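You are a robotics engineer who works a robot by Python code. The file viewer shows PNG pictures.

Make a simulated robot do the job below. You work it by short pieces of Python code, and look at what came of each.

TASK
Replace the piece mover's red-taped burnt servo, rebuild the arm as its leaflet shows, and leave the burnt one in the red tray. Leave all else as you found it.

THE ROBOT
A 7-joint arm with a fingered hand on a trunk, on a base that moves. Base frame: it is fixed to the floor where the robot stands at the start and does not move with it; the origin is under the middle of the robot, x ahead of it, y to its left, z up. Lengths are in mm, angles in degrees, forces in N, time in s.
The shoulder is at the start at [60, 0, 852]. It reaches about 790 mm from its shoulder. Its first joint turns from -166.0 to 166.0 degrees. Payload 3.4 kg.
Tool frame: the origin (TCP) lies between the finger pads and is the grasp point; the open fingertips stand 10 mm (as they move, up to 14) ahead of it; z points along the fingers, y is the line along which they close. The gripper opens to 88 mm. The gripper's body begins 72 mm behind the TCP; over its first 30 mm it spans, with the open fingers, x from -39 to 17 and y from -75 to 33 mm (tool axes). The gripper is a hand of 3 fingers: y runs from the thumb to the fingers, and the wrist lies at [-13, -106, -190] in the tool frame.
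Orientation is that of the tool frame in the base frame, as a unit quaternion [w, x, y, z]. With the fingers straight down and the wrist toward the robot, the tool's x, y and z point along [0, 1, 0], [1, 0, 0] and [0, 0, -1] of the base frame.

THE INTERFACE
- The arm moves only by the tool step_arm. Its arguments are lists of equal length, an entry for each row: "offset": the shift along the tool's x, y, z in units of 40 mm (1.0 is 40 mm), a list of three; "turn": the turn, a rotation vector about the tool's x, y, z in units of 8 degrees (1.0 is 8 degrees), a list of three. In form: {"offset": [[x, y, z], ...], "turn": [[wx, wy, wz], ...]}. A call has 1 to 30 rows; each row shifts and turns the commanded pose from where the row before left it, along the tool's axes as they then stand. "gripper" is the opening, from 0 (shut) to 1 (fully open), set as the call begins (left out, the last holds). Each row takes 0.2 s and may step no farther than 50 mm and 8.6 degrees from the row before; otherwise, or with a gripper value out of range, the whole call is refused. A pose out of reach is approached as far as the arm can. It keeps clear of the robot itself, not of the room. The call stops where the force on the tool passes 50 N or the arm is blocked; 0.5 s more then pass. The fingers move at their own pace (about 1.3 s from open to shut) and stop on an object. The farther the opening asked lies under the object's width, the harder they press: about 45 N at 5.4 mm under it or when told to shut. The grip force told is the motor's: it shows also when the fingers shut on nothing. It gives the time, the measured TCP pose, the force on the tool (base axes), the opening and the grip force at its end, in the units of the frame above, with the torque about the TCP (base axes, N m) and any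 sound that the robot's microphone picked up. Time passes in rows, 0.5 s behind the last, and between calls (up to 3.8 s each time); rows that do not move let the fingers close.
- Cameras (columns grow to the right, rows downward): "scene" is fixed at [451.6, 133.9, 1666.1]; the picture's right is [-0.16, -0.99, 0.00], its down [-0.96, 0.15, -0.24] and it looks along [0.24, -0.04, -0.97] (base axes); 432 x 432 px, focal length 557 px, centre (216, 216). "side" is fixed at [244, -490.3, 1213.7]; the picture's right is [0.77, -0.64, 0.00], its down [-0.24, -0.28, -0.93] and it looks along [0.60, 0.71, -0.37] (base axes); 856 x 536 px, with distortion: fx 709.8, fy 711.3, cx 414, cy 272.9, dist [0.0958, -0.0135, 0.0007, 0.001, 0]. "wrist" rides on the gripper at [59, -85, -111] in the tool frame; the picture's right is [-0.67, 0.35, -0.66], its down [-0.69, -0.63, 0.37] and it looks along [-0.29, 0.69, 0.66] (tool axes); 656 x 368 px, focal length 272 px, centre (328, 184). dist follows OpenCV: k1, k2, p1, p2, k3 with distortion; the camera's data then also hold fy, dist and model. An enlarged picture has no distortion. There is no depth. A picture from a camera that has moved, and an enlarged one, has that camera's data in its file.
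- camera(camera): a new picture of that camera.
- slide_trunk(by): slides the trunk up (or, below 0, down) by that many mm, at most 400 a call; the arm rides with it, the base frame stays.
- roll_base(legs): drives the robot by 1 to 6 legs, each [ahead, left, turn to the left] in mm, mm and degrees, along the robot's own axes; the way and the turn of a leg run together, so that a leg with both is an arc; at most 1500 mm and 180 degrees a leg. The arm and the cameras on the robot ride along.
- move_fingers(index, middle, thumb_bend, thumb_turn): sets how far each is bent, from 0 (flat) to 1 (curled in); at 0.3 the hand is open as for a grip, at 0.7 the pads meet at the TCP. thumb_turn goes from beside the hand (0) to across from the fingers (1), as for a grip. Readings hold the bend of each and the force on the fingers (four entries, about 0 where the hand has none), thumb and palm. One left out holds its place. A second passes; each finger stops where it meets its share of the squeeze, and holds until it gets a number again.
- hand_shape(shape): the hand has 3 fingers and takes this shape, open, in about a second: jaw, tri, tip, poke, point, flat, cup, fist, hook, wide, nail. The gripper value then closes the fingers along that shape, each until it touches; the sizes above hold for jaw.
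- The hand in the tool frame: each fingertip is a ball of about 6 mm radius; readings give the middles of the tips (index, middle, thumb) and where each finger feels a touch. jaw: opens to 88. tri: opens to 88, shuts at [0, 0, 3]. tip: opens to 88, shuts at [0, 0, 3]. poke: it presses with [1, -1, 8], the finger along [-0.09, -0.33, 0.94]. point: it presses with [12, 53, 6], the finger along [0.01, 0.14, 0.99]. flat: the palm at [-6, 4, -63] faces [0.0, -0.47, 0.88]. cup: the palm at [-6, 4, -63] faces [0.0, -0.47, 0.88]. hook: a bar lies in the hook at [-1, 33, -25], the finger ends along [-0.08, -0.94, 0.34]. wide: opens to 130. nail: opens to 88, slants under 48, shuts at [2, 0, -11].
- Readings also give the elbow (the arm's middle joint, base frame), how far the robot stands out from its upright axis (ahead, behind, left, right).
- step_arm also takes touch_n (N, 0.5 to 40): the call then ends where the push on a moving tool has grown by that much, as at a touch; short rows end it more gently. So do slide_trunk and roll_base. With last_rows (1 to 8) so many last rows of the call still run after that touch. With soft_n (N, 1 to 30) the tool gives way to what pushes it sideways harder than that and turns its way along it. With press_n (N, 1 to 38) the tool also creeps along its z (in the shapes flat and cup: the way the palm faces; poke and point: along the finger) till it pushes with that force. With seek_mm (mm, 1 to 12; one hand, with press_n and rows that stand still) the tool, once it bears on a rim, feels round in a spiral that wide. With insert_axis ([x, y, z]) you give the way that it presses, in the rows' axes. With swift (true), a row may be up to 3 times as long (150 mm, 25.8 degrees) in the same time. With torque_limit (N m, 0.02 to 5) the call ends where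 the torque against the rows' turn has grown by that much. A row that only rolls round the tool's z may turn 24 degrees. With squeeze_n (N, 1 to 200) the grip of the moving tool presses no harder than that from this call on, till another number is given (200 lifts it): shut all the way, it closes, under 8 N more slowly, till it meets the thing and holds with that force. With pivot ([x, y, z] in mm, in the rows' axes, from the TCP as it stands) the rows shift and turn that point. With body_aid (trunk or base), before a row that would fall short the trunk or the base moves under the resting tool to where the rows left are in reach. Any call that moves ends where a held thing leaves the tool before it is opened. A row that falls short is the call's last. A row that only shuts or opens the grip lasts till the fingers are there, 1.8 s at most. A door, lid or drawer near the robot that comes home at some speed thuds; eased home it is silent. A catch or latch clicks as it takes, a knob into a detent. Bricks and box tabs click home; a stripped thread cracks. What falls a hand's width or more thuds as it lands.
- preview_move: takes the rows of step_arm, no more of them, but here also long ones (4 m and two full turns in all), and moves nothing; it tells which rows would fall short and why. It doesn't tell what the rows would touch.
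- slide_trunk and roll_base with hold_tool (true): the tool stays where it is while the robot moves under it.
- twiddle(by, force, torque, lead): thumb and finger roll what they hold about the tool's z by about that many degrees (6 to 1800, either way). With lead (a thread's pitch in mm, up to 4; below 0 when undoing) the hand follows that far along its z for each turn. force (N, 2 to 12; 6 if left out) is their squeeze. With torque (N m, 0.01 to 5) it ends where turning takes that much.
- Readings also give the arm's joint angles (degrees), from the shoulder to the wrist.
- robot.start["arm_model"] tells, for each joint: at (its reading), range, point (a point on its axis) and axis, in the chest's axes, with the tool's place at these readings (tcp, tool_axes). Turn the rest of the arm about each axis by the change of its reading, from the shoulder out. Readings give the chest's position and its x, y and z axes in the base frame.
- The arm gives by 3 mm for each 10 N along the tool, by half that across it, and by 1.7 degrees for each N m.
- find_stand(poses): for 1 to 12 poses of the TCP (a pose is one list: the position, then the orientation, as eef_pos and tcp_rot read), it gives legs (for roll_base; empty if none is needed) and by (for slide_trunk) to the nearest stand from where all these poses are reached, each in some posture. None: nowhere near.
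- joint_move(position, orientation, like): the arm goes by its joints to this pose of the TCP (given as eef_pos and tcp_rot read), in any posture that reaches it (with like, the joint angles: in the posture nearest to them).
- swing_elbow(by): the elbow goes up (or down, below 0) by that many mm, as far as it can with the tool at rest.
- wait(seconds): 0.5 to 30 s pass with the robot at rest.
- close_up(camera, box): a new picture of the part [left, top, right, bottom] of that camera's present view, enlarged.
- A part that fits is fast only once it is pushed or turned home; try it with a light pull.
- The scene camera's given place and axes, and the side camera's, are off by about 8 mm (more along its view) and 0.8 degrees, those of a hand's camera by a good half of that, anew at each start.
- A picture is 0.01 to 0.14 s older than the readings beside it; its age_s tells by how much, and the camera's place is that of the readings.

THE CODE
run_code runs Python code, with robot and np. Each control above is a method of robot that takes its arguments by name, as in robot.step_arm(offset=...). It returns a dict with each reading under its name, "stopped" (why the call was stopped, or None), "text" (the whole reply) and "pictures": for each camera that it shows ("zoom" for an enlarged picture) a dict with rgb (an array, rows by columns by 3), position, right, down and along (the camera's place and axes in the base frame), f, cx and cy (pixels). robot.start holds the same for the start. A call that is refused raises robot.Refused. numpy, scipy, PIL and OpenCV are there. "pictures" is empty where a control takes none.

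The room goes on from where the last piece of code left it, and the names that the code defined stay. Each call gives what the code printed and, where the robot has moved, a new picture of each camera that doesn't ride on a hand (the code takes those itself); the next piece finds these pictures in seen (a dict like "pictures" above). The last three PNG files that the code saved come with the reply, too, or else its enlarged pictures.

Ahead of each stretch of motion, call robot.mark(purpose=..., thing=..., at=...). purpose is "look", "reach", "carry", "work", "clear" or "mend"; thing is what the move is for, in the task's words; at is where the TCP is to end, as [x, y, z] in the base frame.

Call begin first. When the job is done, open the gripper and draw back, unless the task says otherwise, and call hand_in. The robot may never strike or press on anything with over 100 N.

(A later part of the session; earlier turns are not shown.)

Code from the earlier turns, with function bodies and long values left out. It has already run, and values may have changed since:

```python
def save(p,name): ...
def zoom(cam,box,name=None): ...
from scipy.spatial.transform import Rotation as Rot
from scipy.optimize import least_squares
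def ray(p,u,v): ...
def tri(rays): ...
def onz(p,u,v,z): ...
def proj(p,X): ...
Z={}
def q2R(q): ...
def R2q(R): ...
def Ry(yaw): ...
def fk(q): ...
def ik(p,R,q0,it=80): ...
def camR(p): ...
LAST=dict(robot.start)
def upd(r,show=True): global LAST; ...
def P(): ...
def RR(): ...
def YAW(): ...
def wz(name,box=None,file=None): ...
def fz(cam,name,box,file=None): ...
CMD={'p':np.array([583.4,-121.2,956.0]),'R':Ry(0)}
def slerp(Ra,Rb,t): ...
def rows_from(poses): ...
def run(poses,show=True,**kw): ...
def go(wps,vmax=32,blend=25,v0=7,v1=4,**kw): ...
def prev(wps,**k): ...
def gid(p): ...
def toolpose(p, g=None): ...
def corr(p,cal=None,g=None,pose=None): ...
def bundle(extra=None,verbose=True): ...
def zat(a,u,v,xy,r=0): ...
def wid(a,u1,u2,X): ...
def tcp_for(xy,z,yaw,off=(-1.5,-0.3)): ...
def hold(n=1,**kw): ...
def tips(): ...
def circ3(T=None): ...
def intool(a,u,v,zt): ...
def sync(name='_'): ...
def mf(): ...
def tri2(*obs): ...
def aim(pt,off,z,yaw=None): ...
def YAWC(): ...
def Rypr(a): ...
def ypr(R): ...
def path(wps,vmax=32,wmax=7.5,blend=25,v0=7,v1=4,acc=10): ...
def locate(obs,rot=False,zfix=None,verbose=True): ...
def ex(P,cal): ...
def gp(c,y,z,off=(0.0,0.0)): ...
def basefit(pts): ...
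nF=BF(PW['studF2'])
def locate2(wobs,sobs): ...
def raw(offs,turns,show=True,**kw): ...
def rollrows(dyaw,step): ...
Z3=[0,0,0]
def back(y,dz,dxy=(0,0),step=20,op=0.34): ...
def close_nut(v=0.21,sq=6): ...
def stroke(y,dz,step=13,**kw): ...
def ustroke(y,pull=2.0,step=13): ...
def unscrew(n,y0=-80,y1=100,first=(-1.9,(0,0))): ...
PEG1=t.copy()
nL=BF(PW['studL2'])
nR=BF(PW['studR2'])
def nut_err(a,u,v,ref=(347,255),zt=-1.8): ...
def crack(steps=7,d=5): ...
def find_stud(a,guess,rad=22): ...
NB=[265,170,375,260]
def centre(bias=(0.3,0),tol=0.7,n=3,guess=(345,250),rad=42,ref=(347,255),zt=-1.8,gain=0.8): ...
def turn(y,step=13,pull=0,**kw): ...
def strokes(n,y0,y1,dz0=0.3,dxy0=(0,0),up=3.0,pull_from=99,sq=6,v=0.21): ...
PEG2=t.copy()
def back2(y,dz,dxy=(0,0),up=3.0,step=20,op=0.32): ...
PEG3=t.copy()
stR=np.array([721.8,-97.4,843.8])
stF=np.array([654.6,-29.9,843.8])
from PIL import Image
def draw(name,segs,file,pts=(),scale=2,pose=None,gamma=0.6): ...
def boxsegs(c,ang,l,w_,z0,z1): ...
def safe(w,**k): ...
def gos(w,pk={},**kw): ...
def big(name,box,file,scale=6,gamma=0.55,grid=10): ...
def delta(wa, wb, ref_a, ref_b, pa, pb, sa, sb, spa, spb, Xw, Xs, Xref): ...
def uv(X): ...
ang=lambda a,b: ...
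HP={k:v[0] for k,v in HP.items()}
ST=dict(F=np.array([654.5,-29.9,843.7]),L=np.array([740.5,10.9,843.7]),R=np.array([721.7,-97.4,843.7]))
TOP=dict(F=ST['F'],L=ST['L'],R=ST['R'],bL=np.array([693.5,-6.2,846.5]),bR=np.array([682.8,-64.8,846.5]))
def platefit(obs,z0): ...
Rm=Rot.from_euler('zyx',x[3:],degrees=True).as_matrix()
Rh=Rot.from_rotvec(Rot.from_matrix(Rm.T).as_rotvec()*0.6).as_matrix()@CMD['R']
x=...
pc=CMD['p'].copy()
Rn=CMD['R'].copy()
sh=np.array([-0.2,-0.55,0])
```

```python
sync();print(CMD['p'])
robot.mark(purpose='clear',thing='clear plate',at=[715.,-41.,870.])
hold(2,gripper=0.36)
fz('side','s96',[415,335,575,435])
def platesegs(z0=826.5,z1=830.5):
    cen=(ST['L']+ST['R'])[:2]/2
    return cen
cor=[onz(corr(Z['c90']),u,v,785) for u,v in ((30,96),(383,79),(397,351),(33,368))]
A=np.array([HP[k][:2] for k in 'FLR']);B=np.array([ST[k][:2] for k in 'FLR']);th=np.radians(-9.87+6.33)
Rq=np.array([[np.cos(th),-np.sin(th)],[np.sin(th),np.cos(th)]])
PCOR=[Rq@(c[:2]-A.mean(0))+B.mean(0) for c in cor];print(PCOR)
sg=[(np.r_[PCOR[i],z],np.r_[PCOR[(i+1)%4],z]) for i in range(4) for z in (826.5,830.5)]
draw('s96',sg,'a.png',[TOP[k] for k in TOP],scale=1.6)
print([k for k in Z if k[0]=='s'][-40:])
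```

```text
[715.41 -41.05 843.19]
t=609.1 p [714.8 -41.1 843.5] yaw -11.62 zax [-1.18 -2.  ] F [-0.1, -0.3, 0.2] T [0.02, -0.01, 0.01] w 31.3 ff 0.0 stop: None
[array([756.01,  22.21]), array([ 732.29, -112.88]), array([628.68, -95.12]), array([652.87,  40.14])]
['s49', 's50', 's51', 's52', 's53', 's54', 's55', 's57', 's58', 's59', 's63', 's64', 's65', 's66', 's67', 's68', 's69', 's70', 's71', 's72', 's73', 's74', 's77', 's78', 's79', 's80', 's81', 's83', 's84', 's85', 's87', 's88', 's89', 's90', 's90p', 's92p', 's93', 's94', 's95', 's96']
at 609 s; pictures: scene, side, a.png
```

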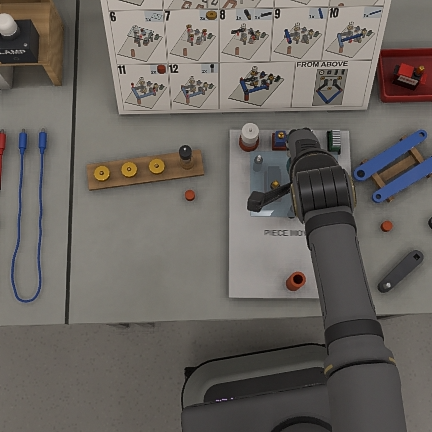

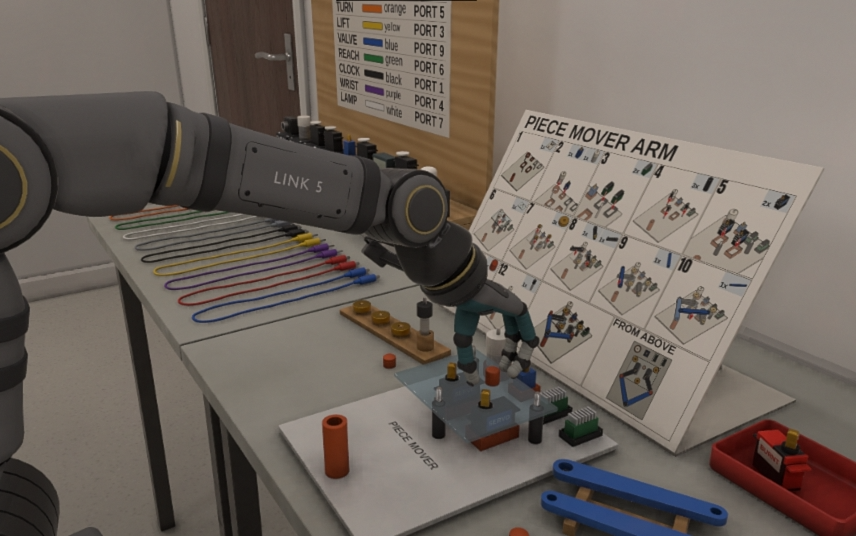

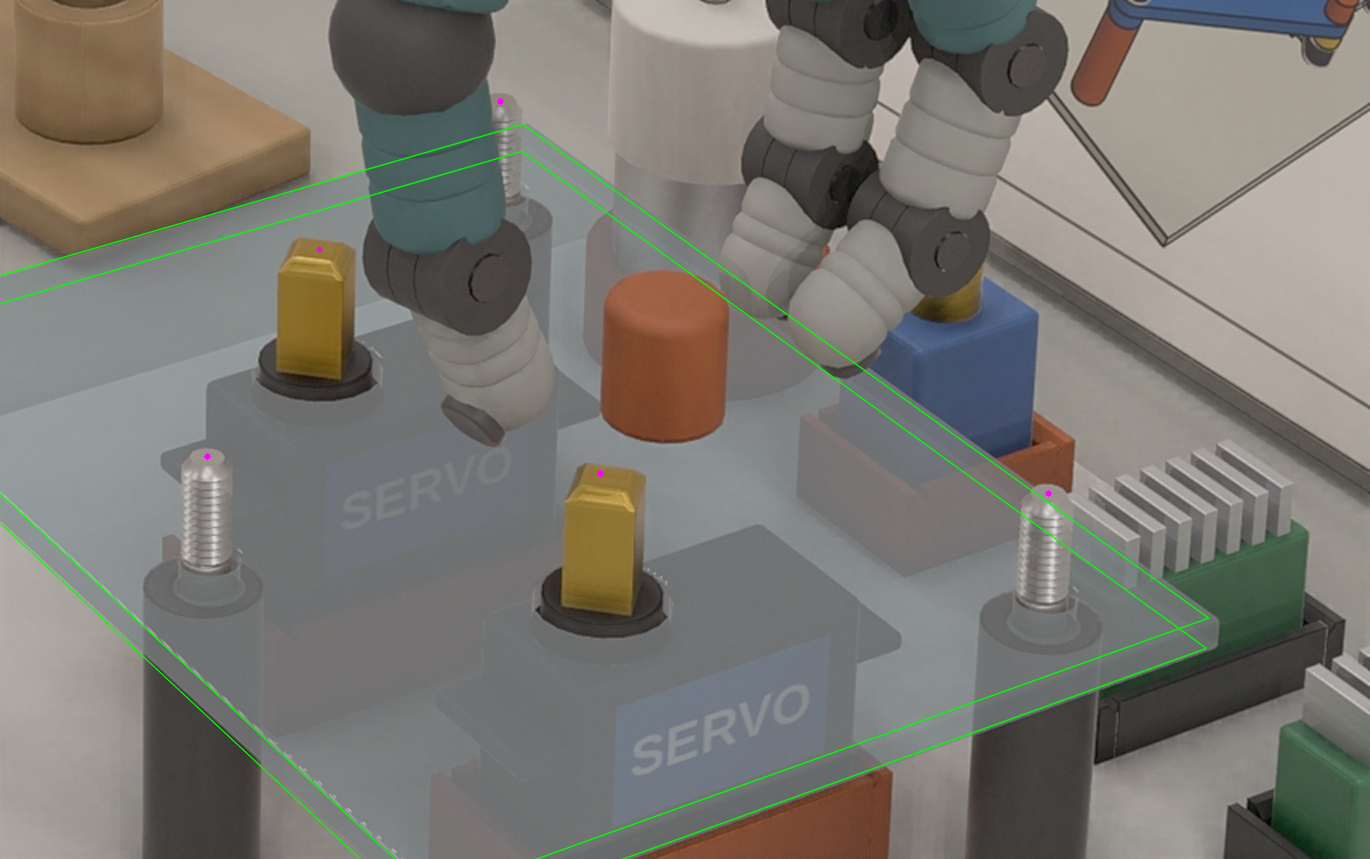

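```python
print(PEG1,PEG2,PEG3)
N3=np.array([767.0,172.2,800.3])
robot.mark(purpose='reach',thing='thumb nut',at=[float(a) for a in N3])
pc=CMD['p'].copy()
gos([((pc[0],pc[1],880),YAWC()),((735,130,890),-3),(np.r_[N3[:2],875],0),(N3+[0,0,1.2],0)],pk=dict(blend=25))
wz('w97',NB,'a.png');save(Z['w49'],'b.png')
fz('side','s97',[370,295,450,360],'c.png')
```

```text
[768.04 261.65 798.54] [768.02 216.21 800.26] [766.01 171.86 799.71]
t=612.4 p [766.2 173.7 801.2] yaw 0.16 zax [0.16 0.16] F [0.4, 0.3, -0.3] T [0.02, -0.02, -0.03] w 31.3 ff 0.0 stop: None
at 612 s; pictures: scene, side, a.png, b.png, c.png
```

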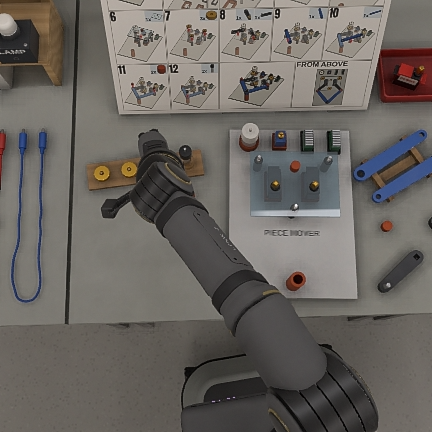

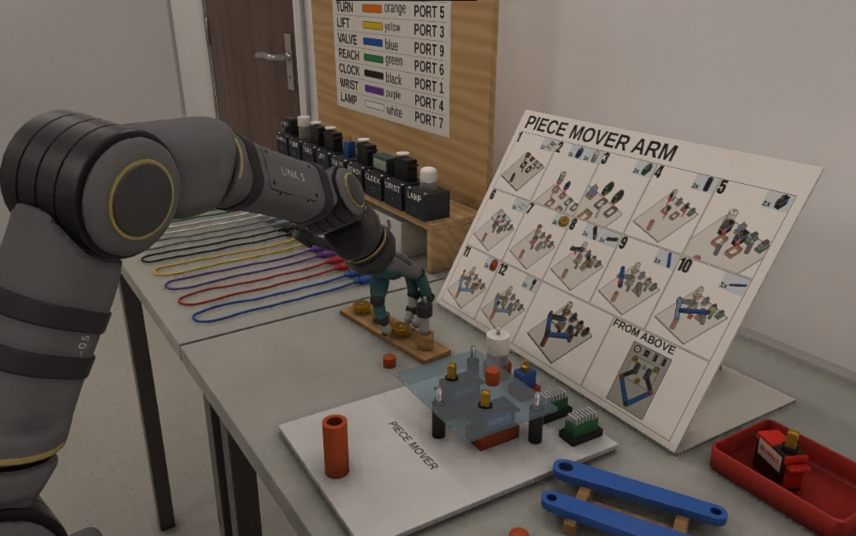

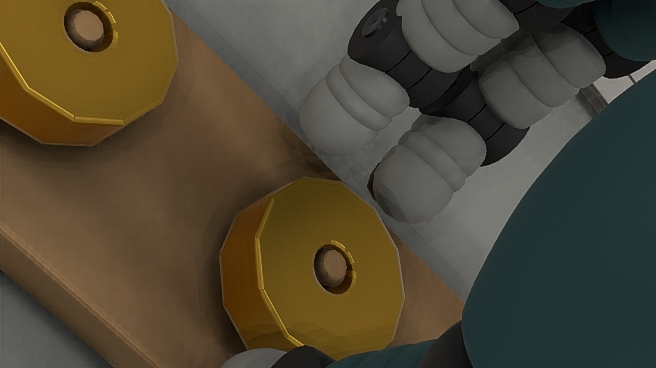

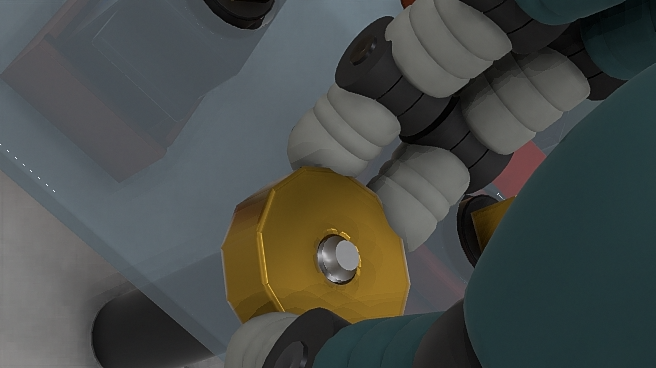

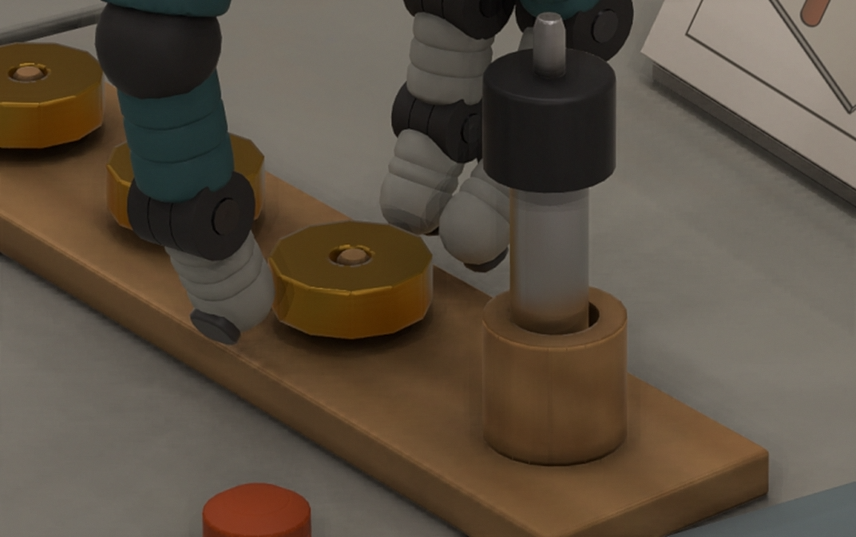

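```python
REFN=intool('w49',339,258,0.3);print(REFN)
e=intool('w97',334,267,1.5)-REFN;print(e)
raw([e*[0.5,0.5,0.6]/40,e*[0.5,0.5,0.4]/40],[Z3,Z3])
close_nut(0.21,6)
wz('w98',NB,'a.png')
```

```text
[-0.17  1.66  0.3 ]
[-0.55 -0.71  1.2 ]
t=612.9 p [765.9 171.2 801.1] yaw 0.16 zax [0.16 0.16] F [-1.1, -0.4, 0.6] T [-0.05, -0.02, 0.0] w 31.3 ff 0.1 stop: None
t=614.3 p [766.  171.3 801. ] yaw 0.16 zax [0.16 0.16] F [-0.6, -0.3, -0.5] T [0.01, -0.02, 0.01] w 20.5 ff 4.9 stop: None
   grip [-1.18 -0.16] 17.3 [2.3, 1.8, 0.0, 0.1, 3.7, 0.0] [ 0.08 -0.03  0.07] True
at 614 s; pictures: scene, side, a.png
```

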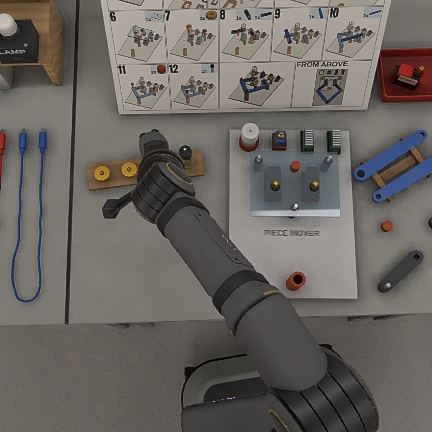

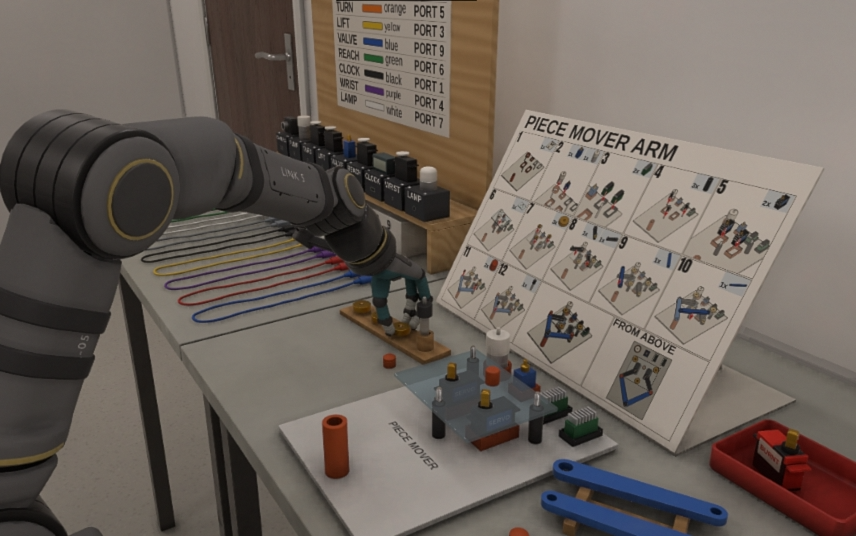

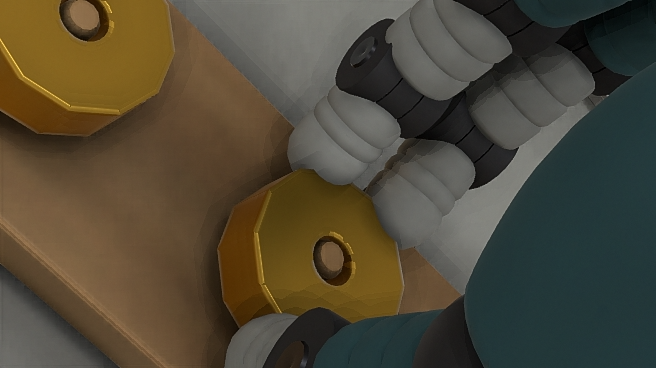

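```python
print(nF,nL,nR,stF,stR)
NOFF=(-0.5,0.6)
TF=tcp_for(ST['F'],856.5,100,off=NOFF);print(TF)
robot.mark(purpose='carry',thing='thumb nut',at=[float(TF[0]),float(TF[1]),846.])
pc=CMD['p'].copy()
gos([((pc[0],pc[1],850),0),((715,150,882),20),(np.r_[TF[:2],882],100),(TF,100)],pk=dict(blend=20,acc=7))
tips()
wz('w99',NB,'a.png');wz('w99f',None,'b.png')
fz('side','s99',[405,355,485,420],'c.png')
```

```text
[654.47 -29.88 843.66] [740.52  10.88 843.71] [721.68 -97.35 843.71] [654.6 -29.9 843.8] [721.8 -97.4 843.8]
[654.11 -30.58 856.5 ]
t=618.9 p [653.7 -30.6 857. ] yaw 99.76 zax [ 0.24 -0.09] F [-0.6, 0.7, -0.3] T [0.01, 0.01, 0.02] w 20.4 ff 6.7 stop: None
tips [[7.3, 14.9, 2.8], [-7.5, 16.0, 3.4], [-0.1, -17.4, 3.2]] ff [2.4, 3.1, 0.0, 0.1, 5.5, 0.1]
at 619 s; pictures: scene, side, a.png, b.png, c.png
```

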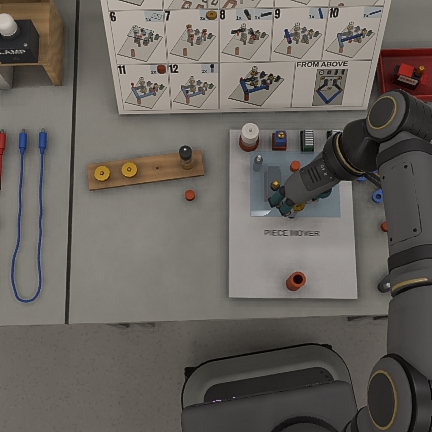

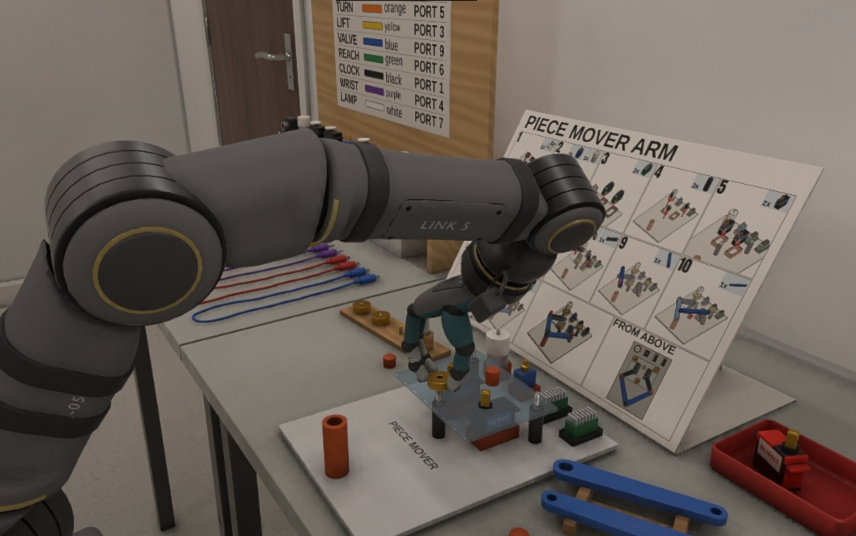

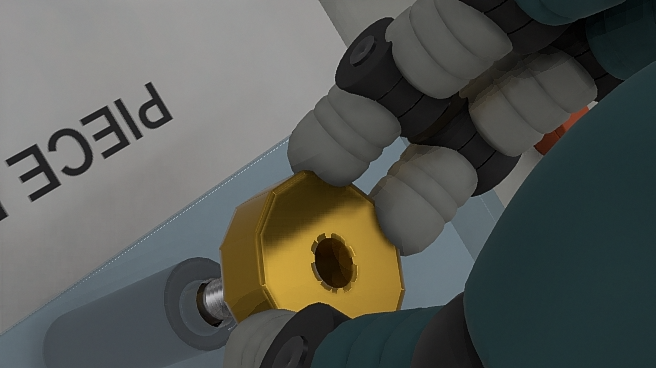

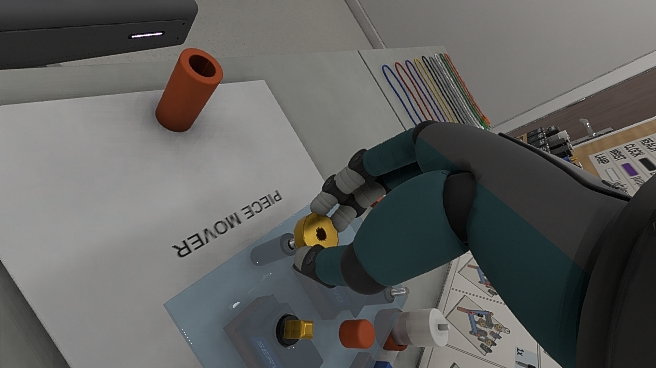

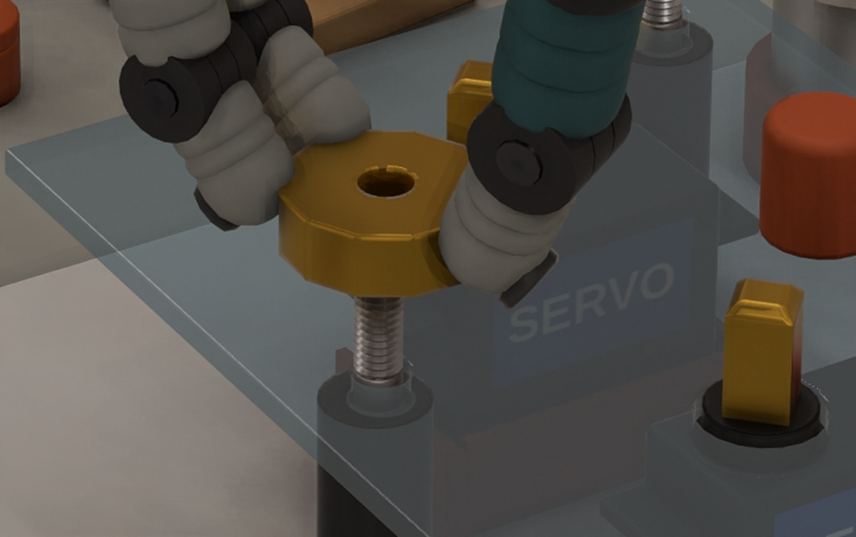

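```python
def relfit(Xref,obs,z0):
    # obs: (pic, px of held feature, px of reference feature[, Xref of its own])
    def res(x):
        out=[]
        for o in obs:
            c=corr(Z[o[0]]);Xr=np.array(o[3] if len(o)>3 else Xref,float);H=np.r_[np.array(Xref[:2])+x[:2],x[2]]
            mm=np.linalg.norm(H-c['position'])/c['f']
            out+=list((proj(c,H)-proj(c,Xr)-(np.array(o[1])-o[2]))*mm)
        return np.array(out)
    s=least_squares(res,[0,0,z0]);print('dx dy z',s.x,'res',np.round(res(s.x),2));return s.x
Image.fromarray(np.hstack([big('w99',[140,180,400,368],None,3),big('s99',[290,150,480,338+0],None,3)])).save('a.png')
Image.fromarray(big('s99',[290,270,480,460],None,4)).save('b.png')
x=relfit(np.r_[ST['F'][:2],826.5],[('s99',(386,182),(376,401)),('w99',(334,262),(200,304))],855)
```

```text
dx dy z [  1.12  -0.11 856.1 ] res [-0.06 -0.04 -0.03  0.07]
at 619 s; pictures: a.png, b.png
```

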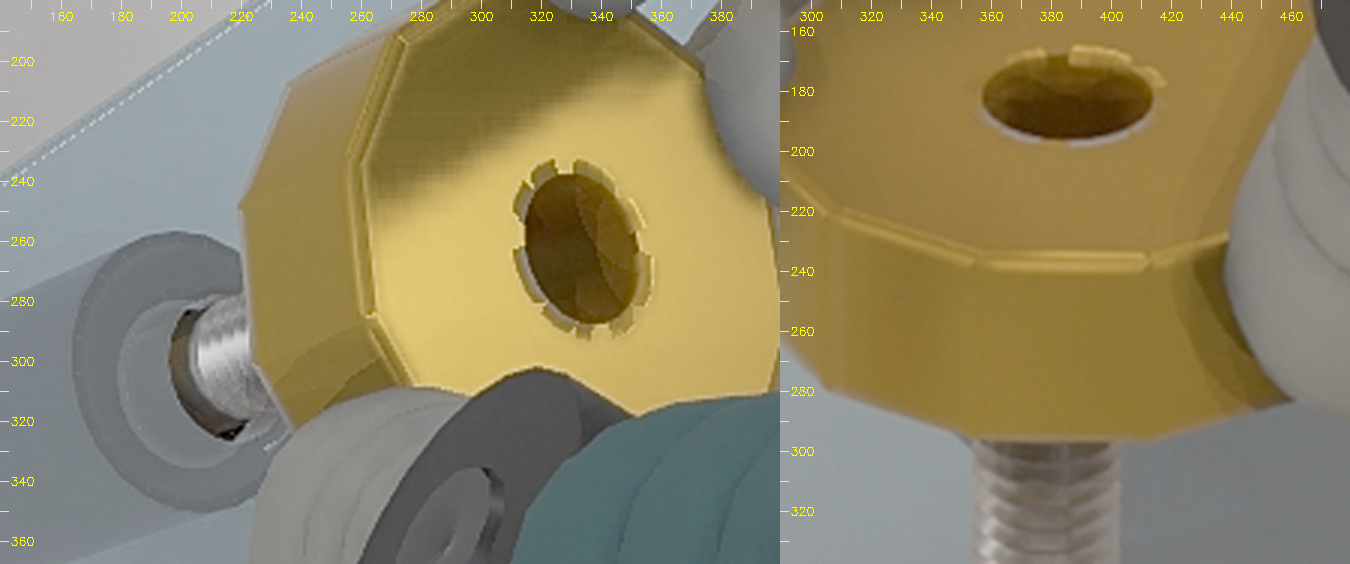

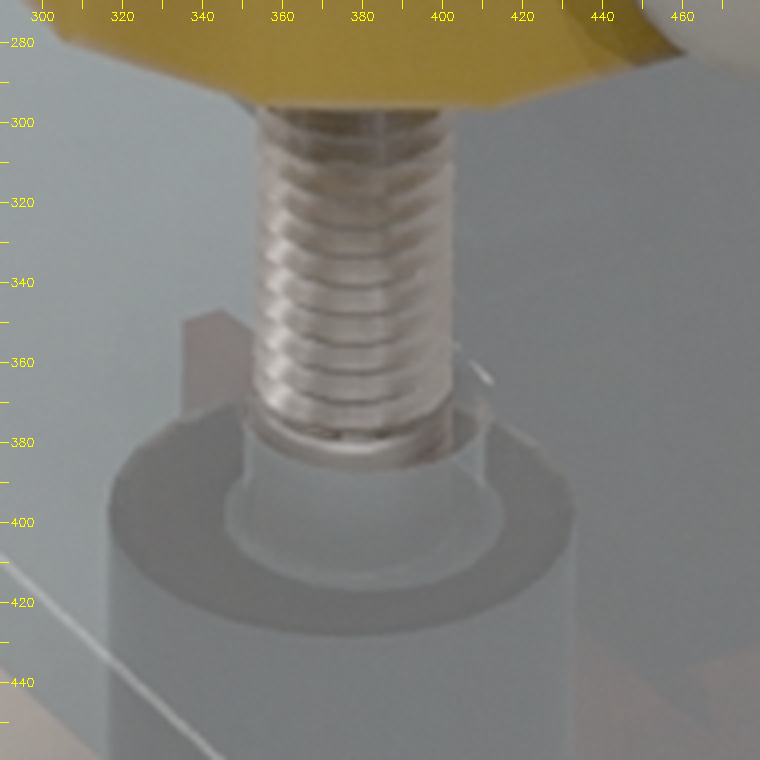

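```python
x=relfit(np.r_[ST['F'][:2],826.5],[('s99',(385.5,182),(375,397)),('w99',(334,262),(200.5,303.5))],855)
pc=CMD['p'].copy();Rn=CMD['R'].copy();sh=np.r_[-x[:2],0]
r=run([(pc+sh+[0,0,-1],Rn)]+[(pc+sh+[0,0,-1-1.75*i],Rn) for i in range(1,9)],touch_n=2)
tips()
wz('w100',NB,'a.png')
fz('side','s100',[405,355,485,420],'b.png')
```

```text
dx dy z [  1.46   0.31 855.32] res [-0.16 -0.1  -0.08  0.17]
t=621.1 p [652.3 -29.7 846.4] yaw 99.87 zax [ 0.48 -0.19] F [1.1, 0.9, 1.4] T [0.04, -0.02, 0.0] w 20.5 ff 6.1 stop: stopped in row 9: the force on the tool changed by as much as was asked; the commanded pose now lies on the row's line, as far along as the tool got
STOPPED stopped in row 9: the force on the tool changed by as much as was asked; the commanded pose now lies on the row's line, as far along as the tool got
tips [[7.3, 14.9, 2.8], [-8.3, 14.8, 2.5], [-0.1, -17.4, 3.2]] ff [2.3, 3.5, 0.1, 0.1, 5.7, 0.0]
at 621 s; pictures: scene, side, a.png, b.png
```

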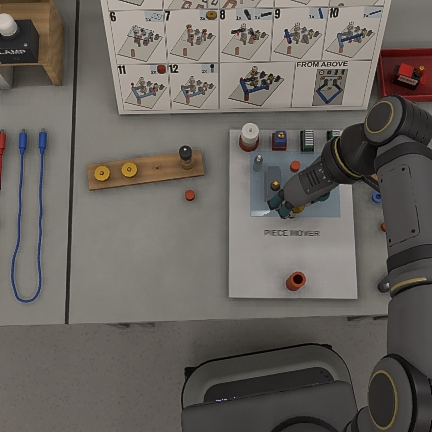

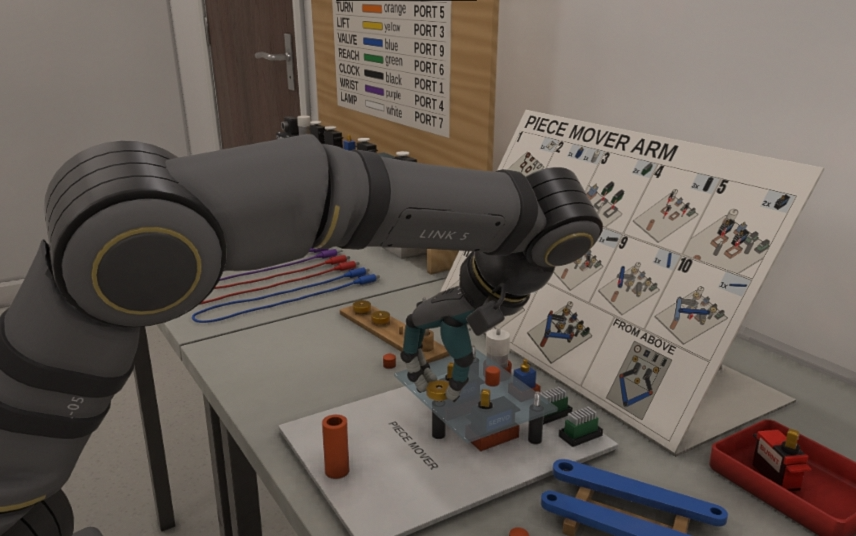

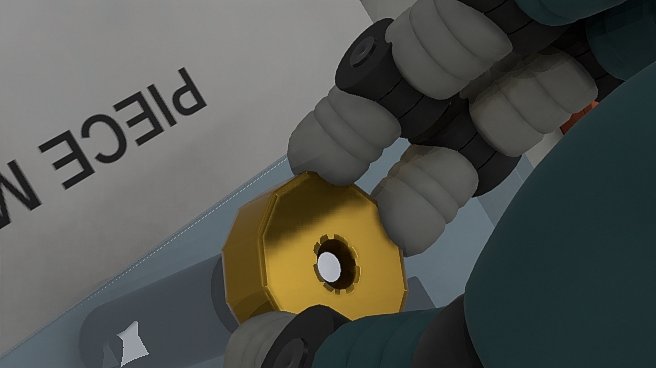

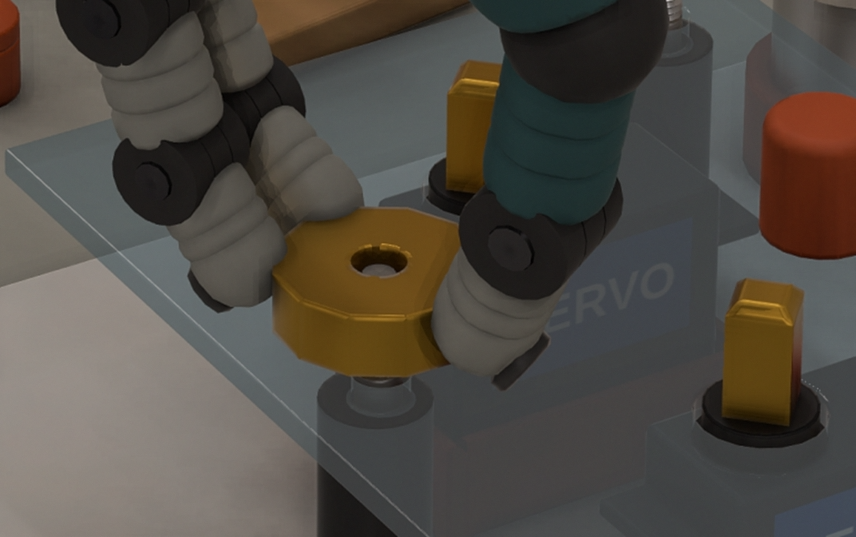

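```python
def resync(pxy,Rn):
    t=sync();CMD['p']=np.r_[pxy[:2],t[2]];CMD['R']=Rn.copy();return t
print(resync(pc+sh,Rn))
robot.mark(purpose='work',thing='thumb nut',at=[float(CMD['p'][0]),float(CMD['p'][1]),841.6])
def turn_in(y,dz=-0.5,dxy=(0,0),step=13,**kw):
    o,t=rollrows(y-YAWC(),step);n=len(o)
    o=[[0,0,-dz/40/n] for _ in o];o[0]=list(np.array(o[0])+CMD['R'].T@np.r_[dxy,0]/40)
    r=raw(o+[Z3]*2,t+[Z3]*2,**kw);c,rad=circ3();print('   end',c,round(rad,1),LAST['finger forces'],mf());return r
turn_in(-80,-0.7,(0.2,0.15))
wz('w101',NB,'a.png')
fz('side','s101',[405,355,485,420],'b.png')
```

```text
[652.91 -30.15 846.63]
t=624.7 p [652.4 -29.3 846.2] yaw -79.79 zax [ 0.25 -0.21] F [1.2, -0.8, 0.7] T [-0.03, -0.05, -0.01] w 19.6 ff 5.1 stop: None
   end [-0.77 -0.23] 17.1 [3.7, 2.3, 0.0, 0.1, 3.7, 0.0] [ 1.73 -0.08  0.72]
at 625 s; pictures: scene, side, a.png, b.png
```

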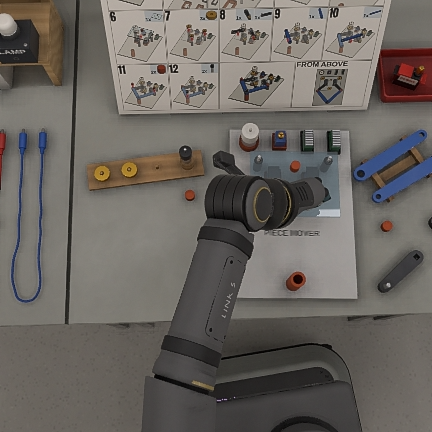

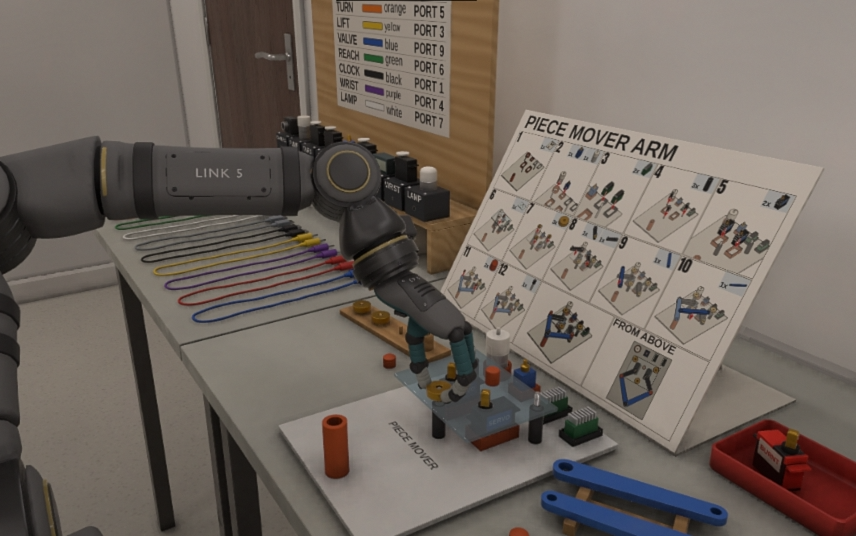

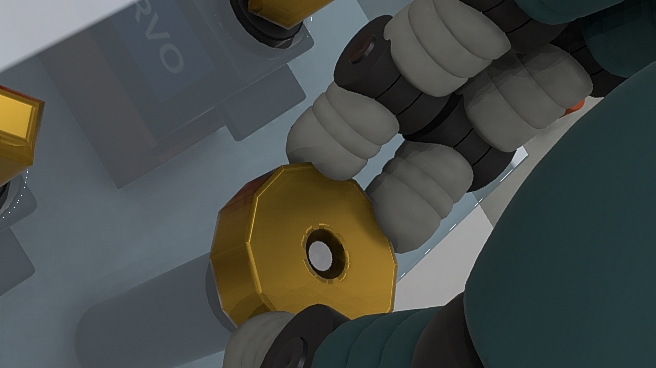

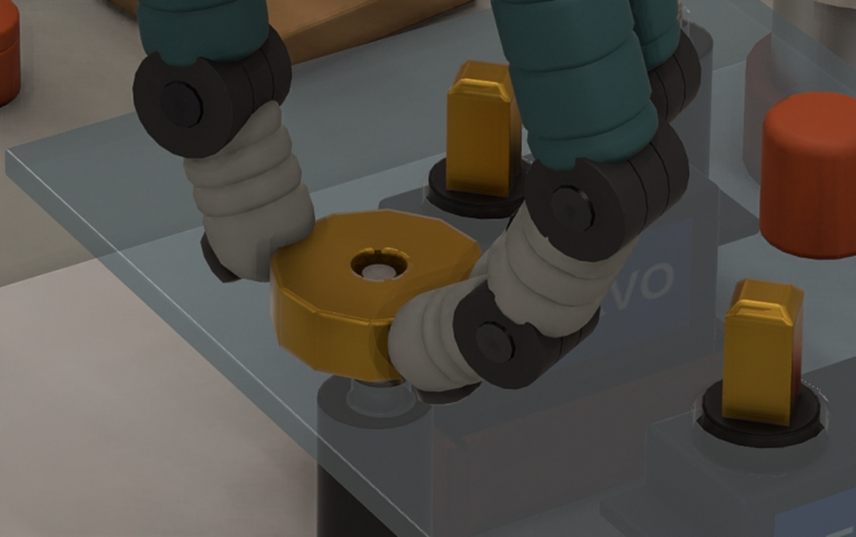

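```python
def strokes_in(n,y0,y1,dz0=0.0,dxy0=(0,0),up=3.0,sq=6,v=0.21):
    dz,dxy=dz0,dxy0
    for i in range(n):
        back2(y0,dz,dxy,up=up)
        if not close_nut(v,sq): return 'bad grip'
        f0=mf()
        r=turn_in(y1,(y1-y0)/360)
        if r['stopped'] or np.linalg.norm(mf()[:2])>5: return 'force'
        if abs(r['torque'][2])>0.08: return 'torque'
        dz=float(np.clip(mf()[2]*0.2,-.4,.4));dxy=np.clip((f0[:2]+mf()[:2])/2*0.2,-.5,.5)
    return 'on'
print(strokes_in(5,100,-80,dz0=-0.7,dxy0=(0.5,0),up=0))
wz('w102',NB,'a.png')
fz('side','s102',[405,355,485,420],'b.png')
```

```text
t=629.7 p [652.2 -31.6 845.5] yaw 100.10 zax [0.33 0.14] F [-0.7, -1.2, -0.4] T [-0.01, 0.01, 0.03] w 20.9 ff 6.0 stop: None
   grip [-2.34  0.64] 16.8 [2.6, 2.1, 0.0, 0.0, 4.9, 0.1] [-0.04 -0.6   0.24] False
bad grip
at 630 s; pictures: scene, side, a.png, b.png
```

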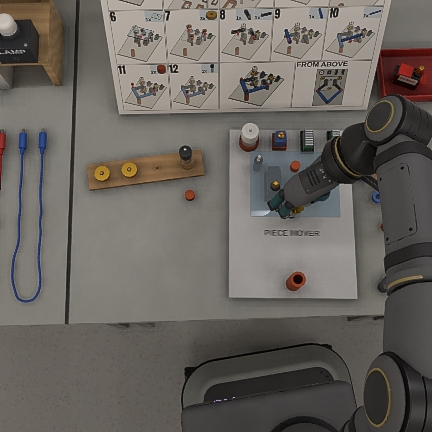

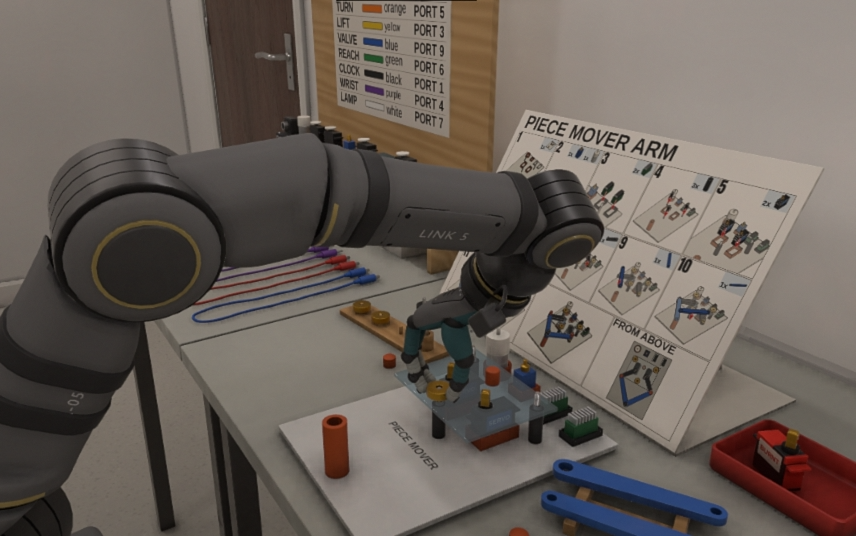

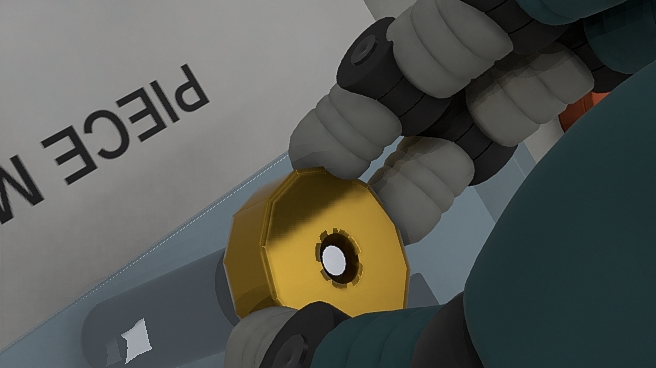

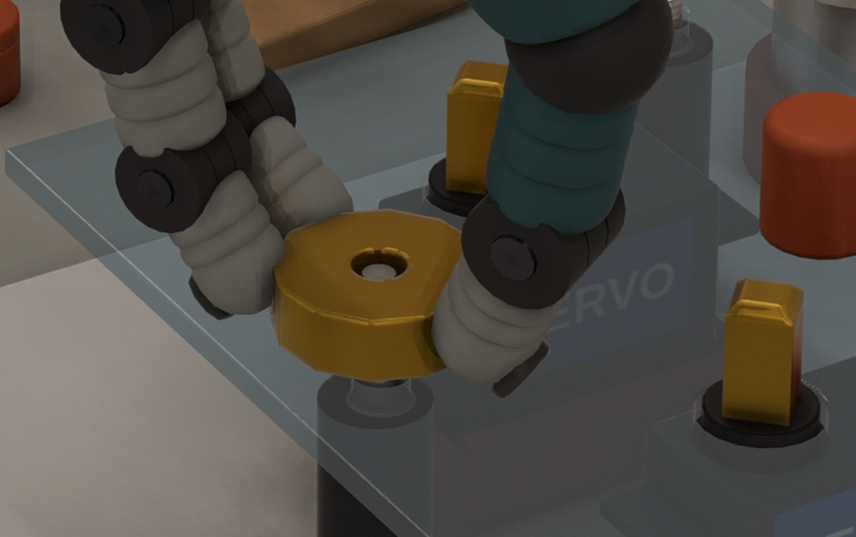

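```python
def close_nut(v=0.21,sq=6):
    r=raw([Z3]*3,[Z3]*3,gripper=v,squeeze_n=sq,show=False);c,rad=circ3();ff=LAST['finger forces']
    ok=abs(c[0])<3.5 and rad>15 and np.linalg.norm(mf())<4 and ff[4]>2
    print('   grip',c,round(rad,1),ff,mf(),ok);return ok
r=turn_in(-80,-0.5)
print(strokes_in(4,100,-80,dz0=0,dxy0=np.clip(mf()[:2]*0.1,-.3,.3),up=0))
wz('w103',NB,'a.png')
fz('side','s103',[405,355,485,420],'b.png')
```

```text
t=633.5 p [653.2 -29.6 845.6] yaw -80.13 zax [ 0.14 -0.33] F [-2.4, -0.7, 0.0] T [-0.02, 0.02, 0.03] w 21.7 ff 6.0 stop: None
   end [0.4  1.16] 17.1 [2.6, 1.3, 0.0, 0.0, 5.2, 0.0] [-2.48  0.4  -0.09]
   grip [0.76 0.72] 17.1 [1.6, 1.8, 0.0, 0.0, 3.6, 0.0] [-0.1  -0.17  0.01] True
t=641.7 p [653.4 -30.3 845.7] yaw -80.36 zax [0.09 0.24] F [0.9, 0.9, 0.6] T [0.02, -0.01, 0.0] w 19.3 ff 4.3 stop: None
   end [0.15 0.47] 16.9 [2.7, 0.5, 0.1, 0.1, 3.3, 0.1] [0.7  1.75 0.35]
   grip [-3.4   0.84] 17.0 [1.9, 2.5, 0.0, 0.1, 4.6, 0.1] [ 0.08 -0.18 -0.34] True
t=650.7 p [653.6 -30.5 844.5] yaw -80.13 zax [ 0.13 -0.22] F [1.0, 1.5, -0.1] T [0.0, -0.01, 0.06] w 20.5 ff 5.8 stop: None
   end [-0.83 -0.16] 16.6 [3.9, 1.8, 0.0, 0.0, 5.8, 0.0] [1.58 1.6  0.67]
   grip [-0.87 -0.36] 16.5 [2.9, 2.1, 0.0, 0.0, 4.8, 0.0] [ 0.09 -0.54  0.3 ] True
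t=659.7 p [652.4 -32.3 849.1] yaw -80.60 zax [ 0.37 -0.31] F [-1.2, 0.5, 8.3] T [0.03, 0.01, 0.02] w 18.0 ff 1.4 stop: None
   end [-0.01  1.63] 13.2 [0.9, 2.0, 0.0, 0.0, 5.2, 0.0] [-0.1   1.37  8.78]
   grip [-0.7   0.82] 17.8 [0.1, 0.8, 0.1, 0.1, 2.3, 0.0] [ 0.19 -0.68 -0.1 ] True
t=668.6 p [654.5 -30.9 849.5] yaw -80.13 zax [ 0.51 -0.53] F [-1.6, 2.6, 4.7] T [0.05, 0.01, 0.01] w 19.4 ff 6.1 stop: None
   end [-2.07  1.74] 13.4 [0.4, 0.9, 0.1, 0.0, 6.5, 0.1] [-1.39  1.46  6.16]
on
at 669 s; pictures: scene, side, a.png, b.png
```

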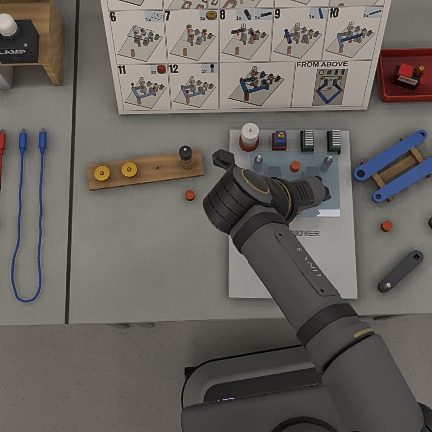

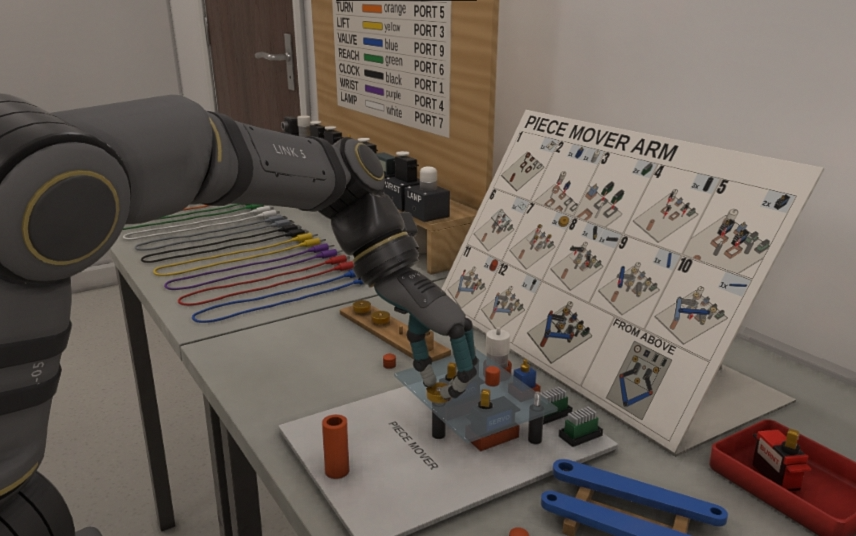

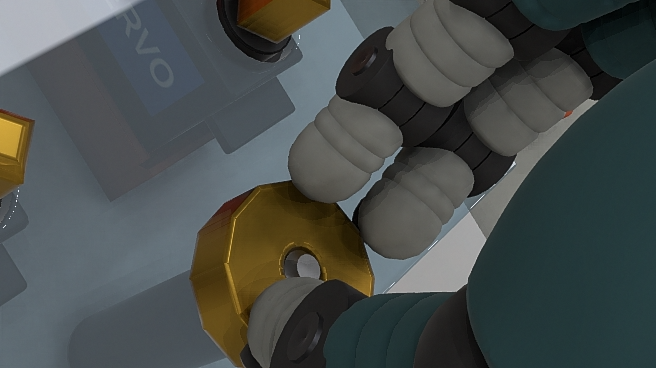

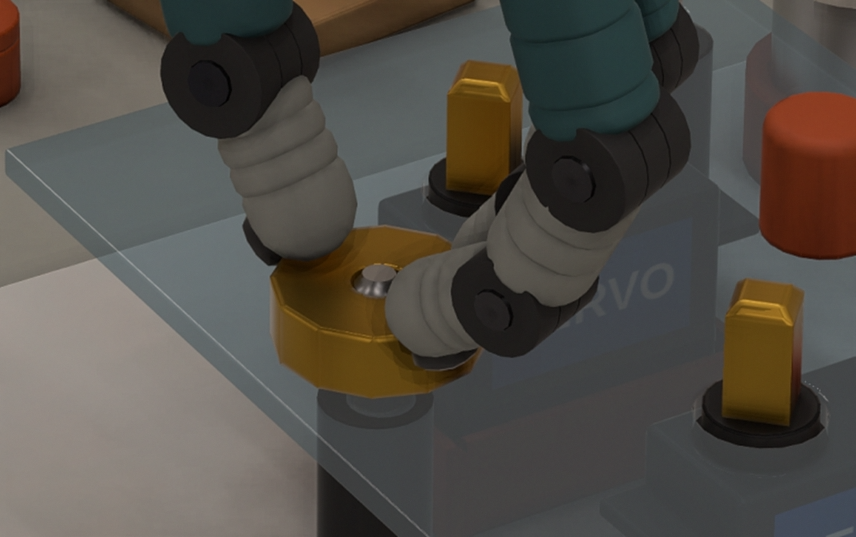

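```python
print(CMD['p'])
robot.mark(purpose='mend',thing='thumb nut',at=[float(CMD['p'][0]),float(CMD['p'][1]),841.5])
back2(100,-1.0,(0,0),up=0,op=0.33)
wz('w104',NB,'a.png');fz('side','s104',[405,355,485,420],'b.png')
print(toolpose(Z['w104'])[0],CMD['p'],LAST['fingertips'],find_stud('w104',(340,255),40))
```

```text
[653.33 -30.31 843.33]
[653.12 -31.2  844.67] [653.33 -30.31 842.33] [[8.0, 20.0, 3.1], [-6.8, 20.7, 2.7], [-0.3, -21.0, 3.1]] (332, 262)
at 673 s; pictures: scene, side, a.png, b.png
```

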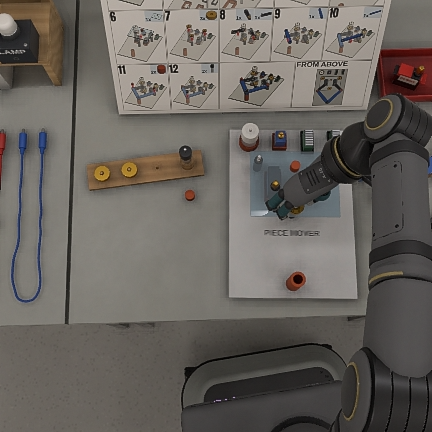

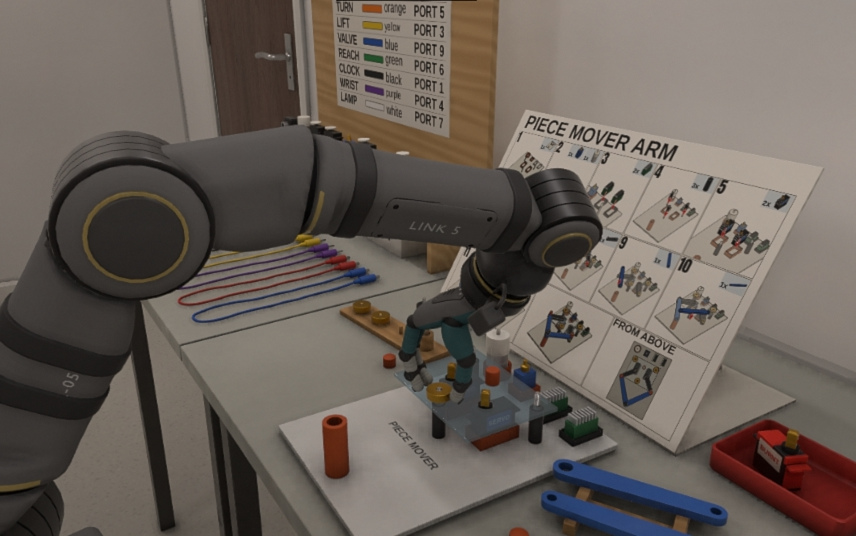

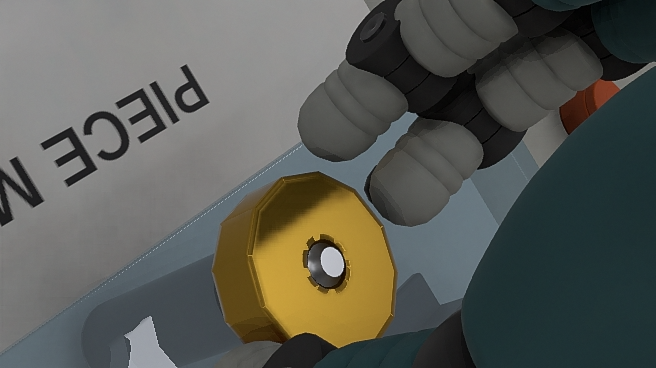

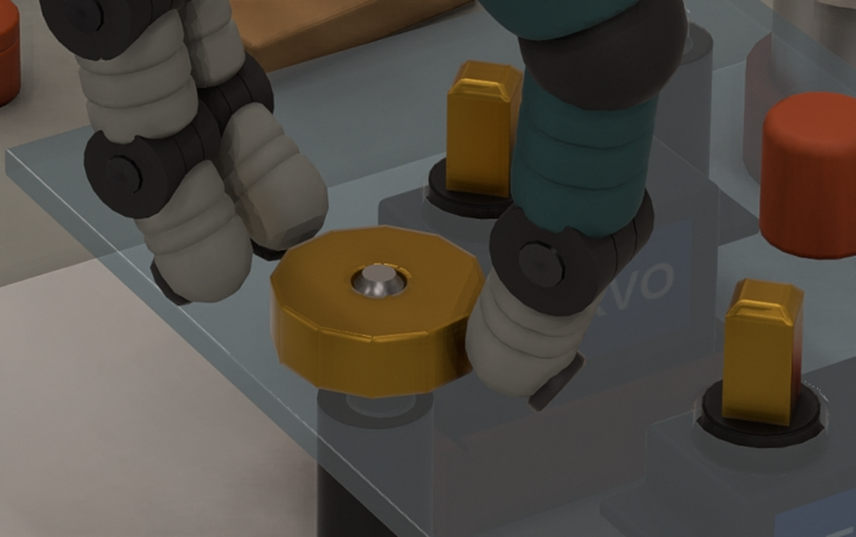

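```python
def stud_err(name='wc',guess=(340,255),rad=45):
    wz(name,NB);uv=find_stud(name,guess,rad);tz=toolpose(Z[name])[0][2]
    e=intool(name,*uv,tz-843.6)-intool('w49',347,255,-1.9);return e,uv,tz
def settle(ztcp,tol=0.8,gain=0.85,n=2):
    for i in range(n+1):
        e,uv,tz=stud_err();d=np.r_[e[:2],tz-ztcp];print('   stud',uv,'z',round(tz,1),'err',d)
        if np.linalg.norm(d[:2])<tol+0.2 and abs(d[2])<tol: return True
        if np.linalg.norm(d)>8 or i==n: return False
        raw([d*gain/40,Z3],[Z3]*2,show=False)
print(settle(841.5))
close_nut()
wz('w105',NB,'a.png');fz('side','s105',[405,355,485,420],'b.png')
```

```text
stud (332, 262) z 844.7 err [-0.03 -0.18  3.17]
   stud (344, 257) z 843.6 err [-0.76  0.95  2.11]
   stud (348, 251) z 841.1 err [ 0.45  0.1  -0.41]
True
   grip [0.15 0.2 ] 17.2 [1.6, 0.7, 0.1, 0.0, 4.8, 0.0] [ 0.2  -1.68 -0.17] True
at 676 s; pictures: scene, side, a.png, b.png
```

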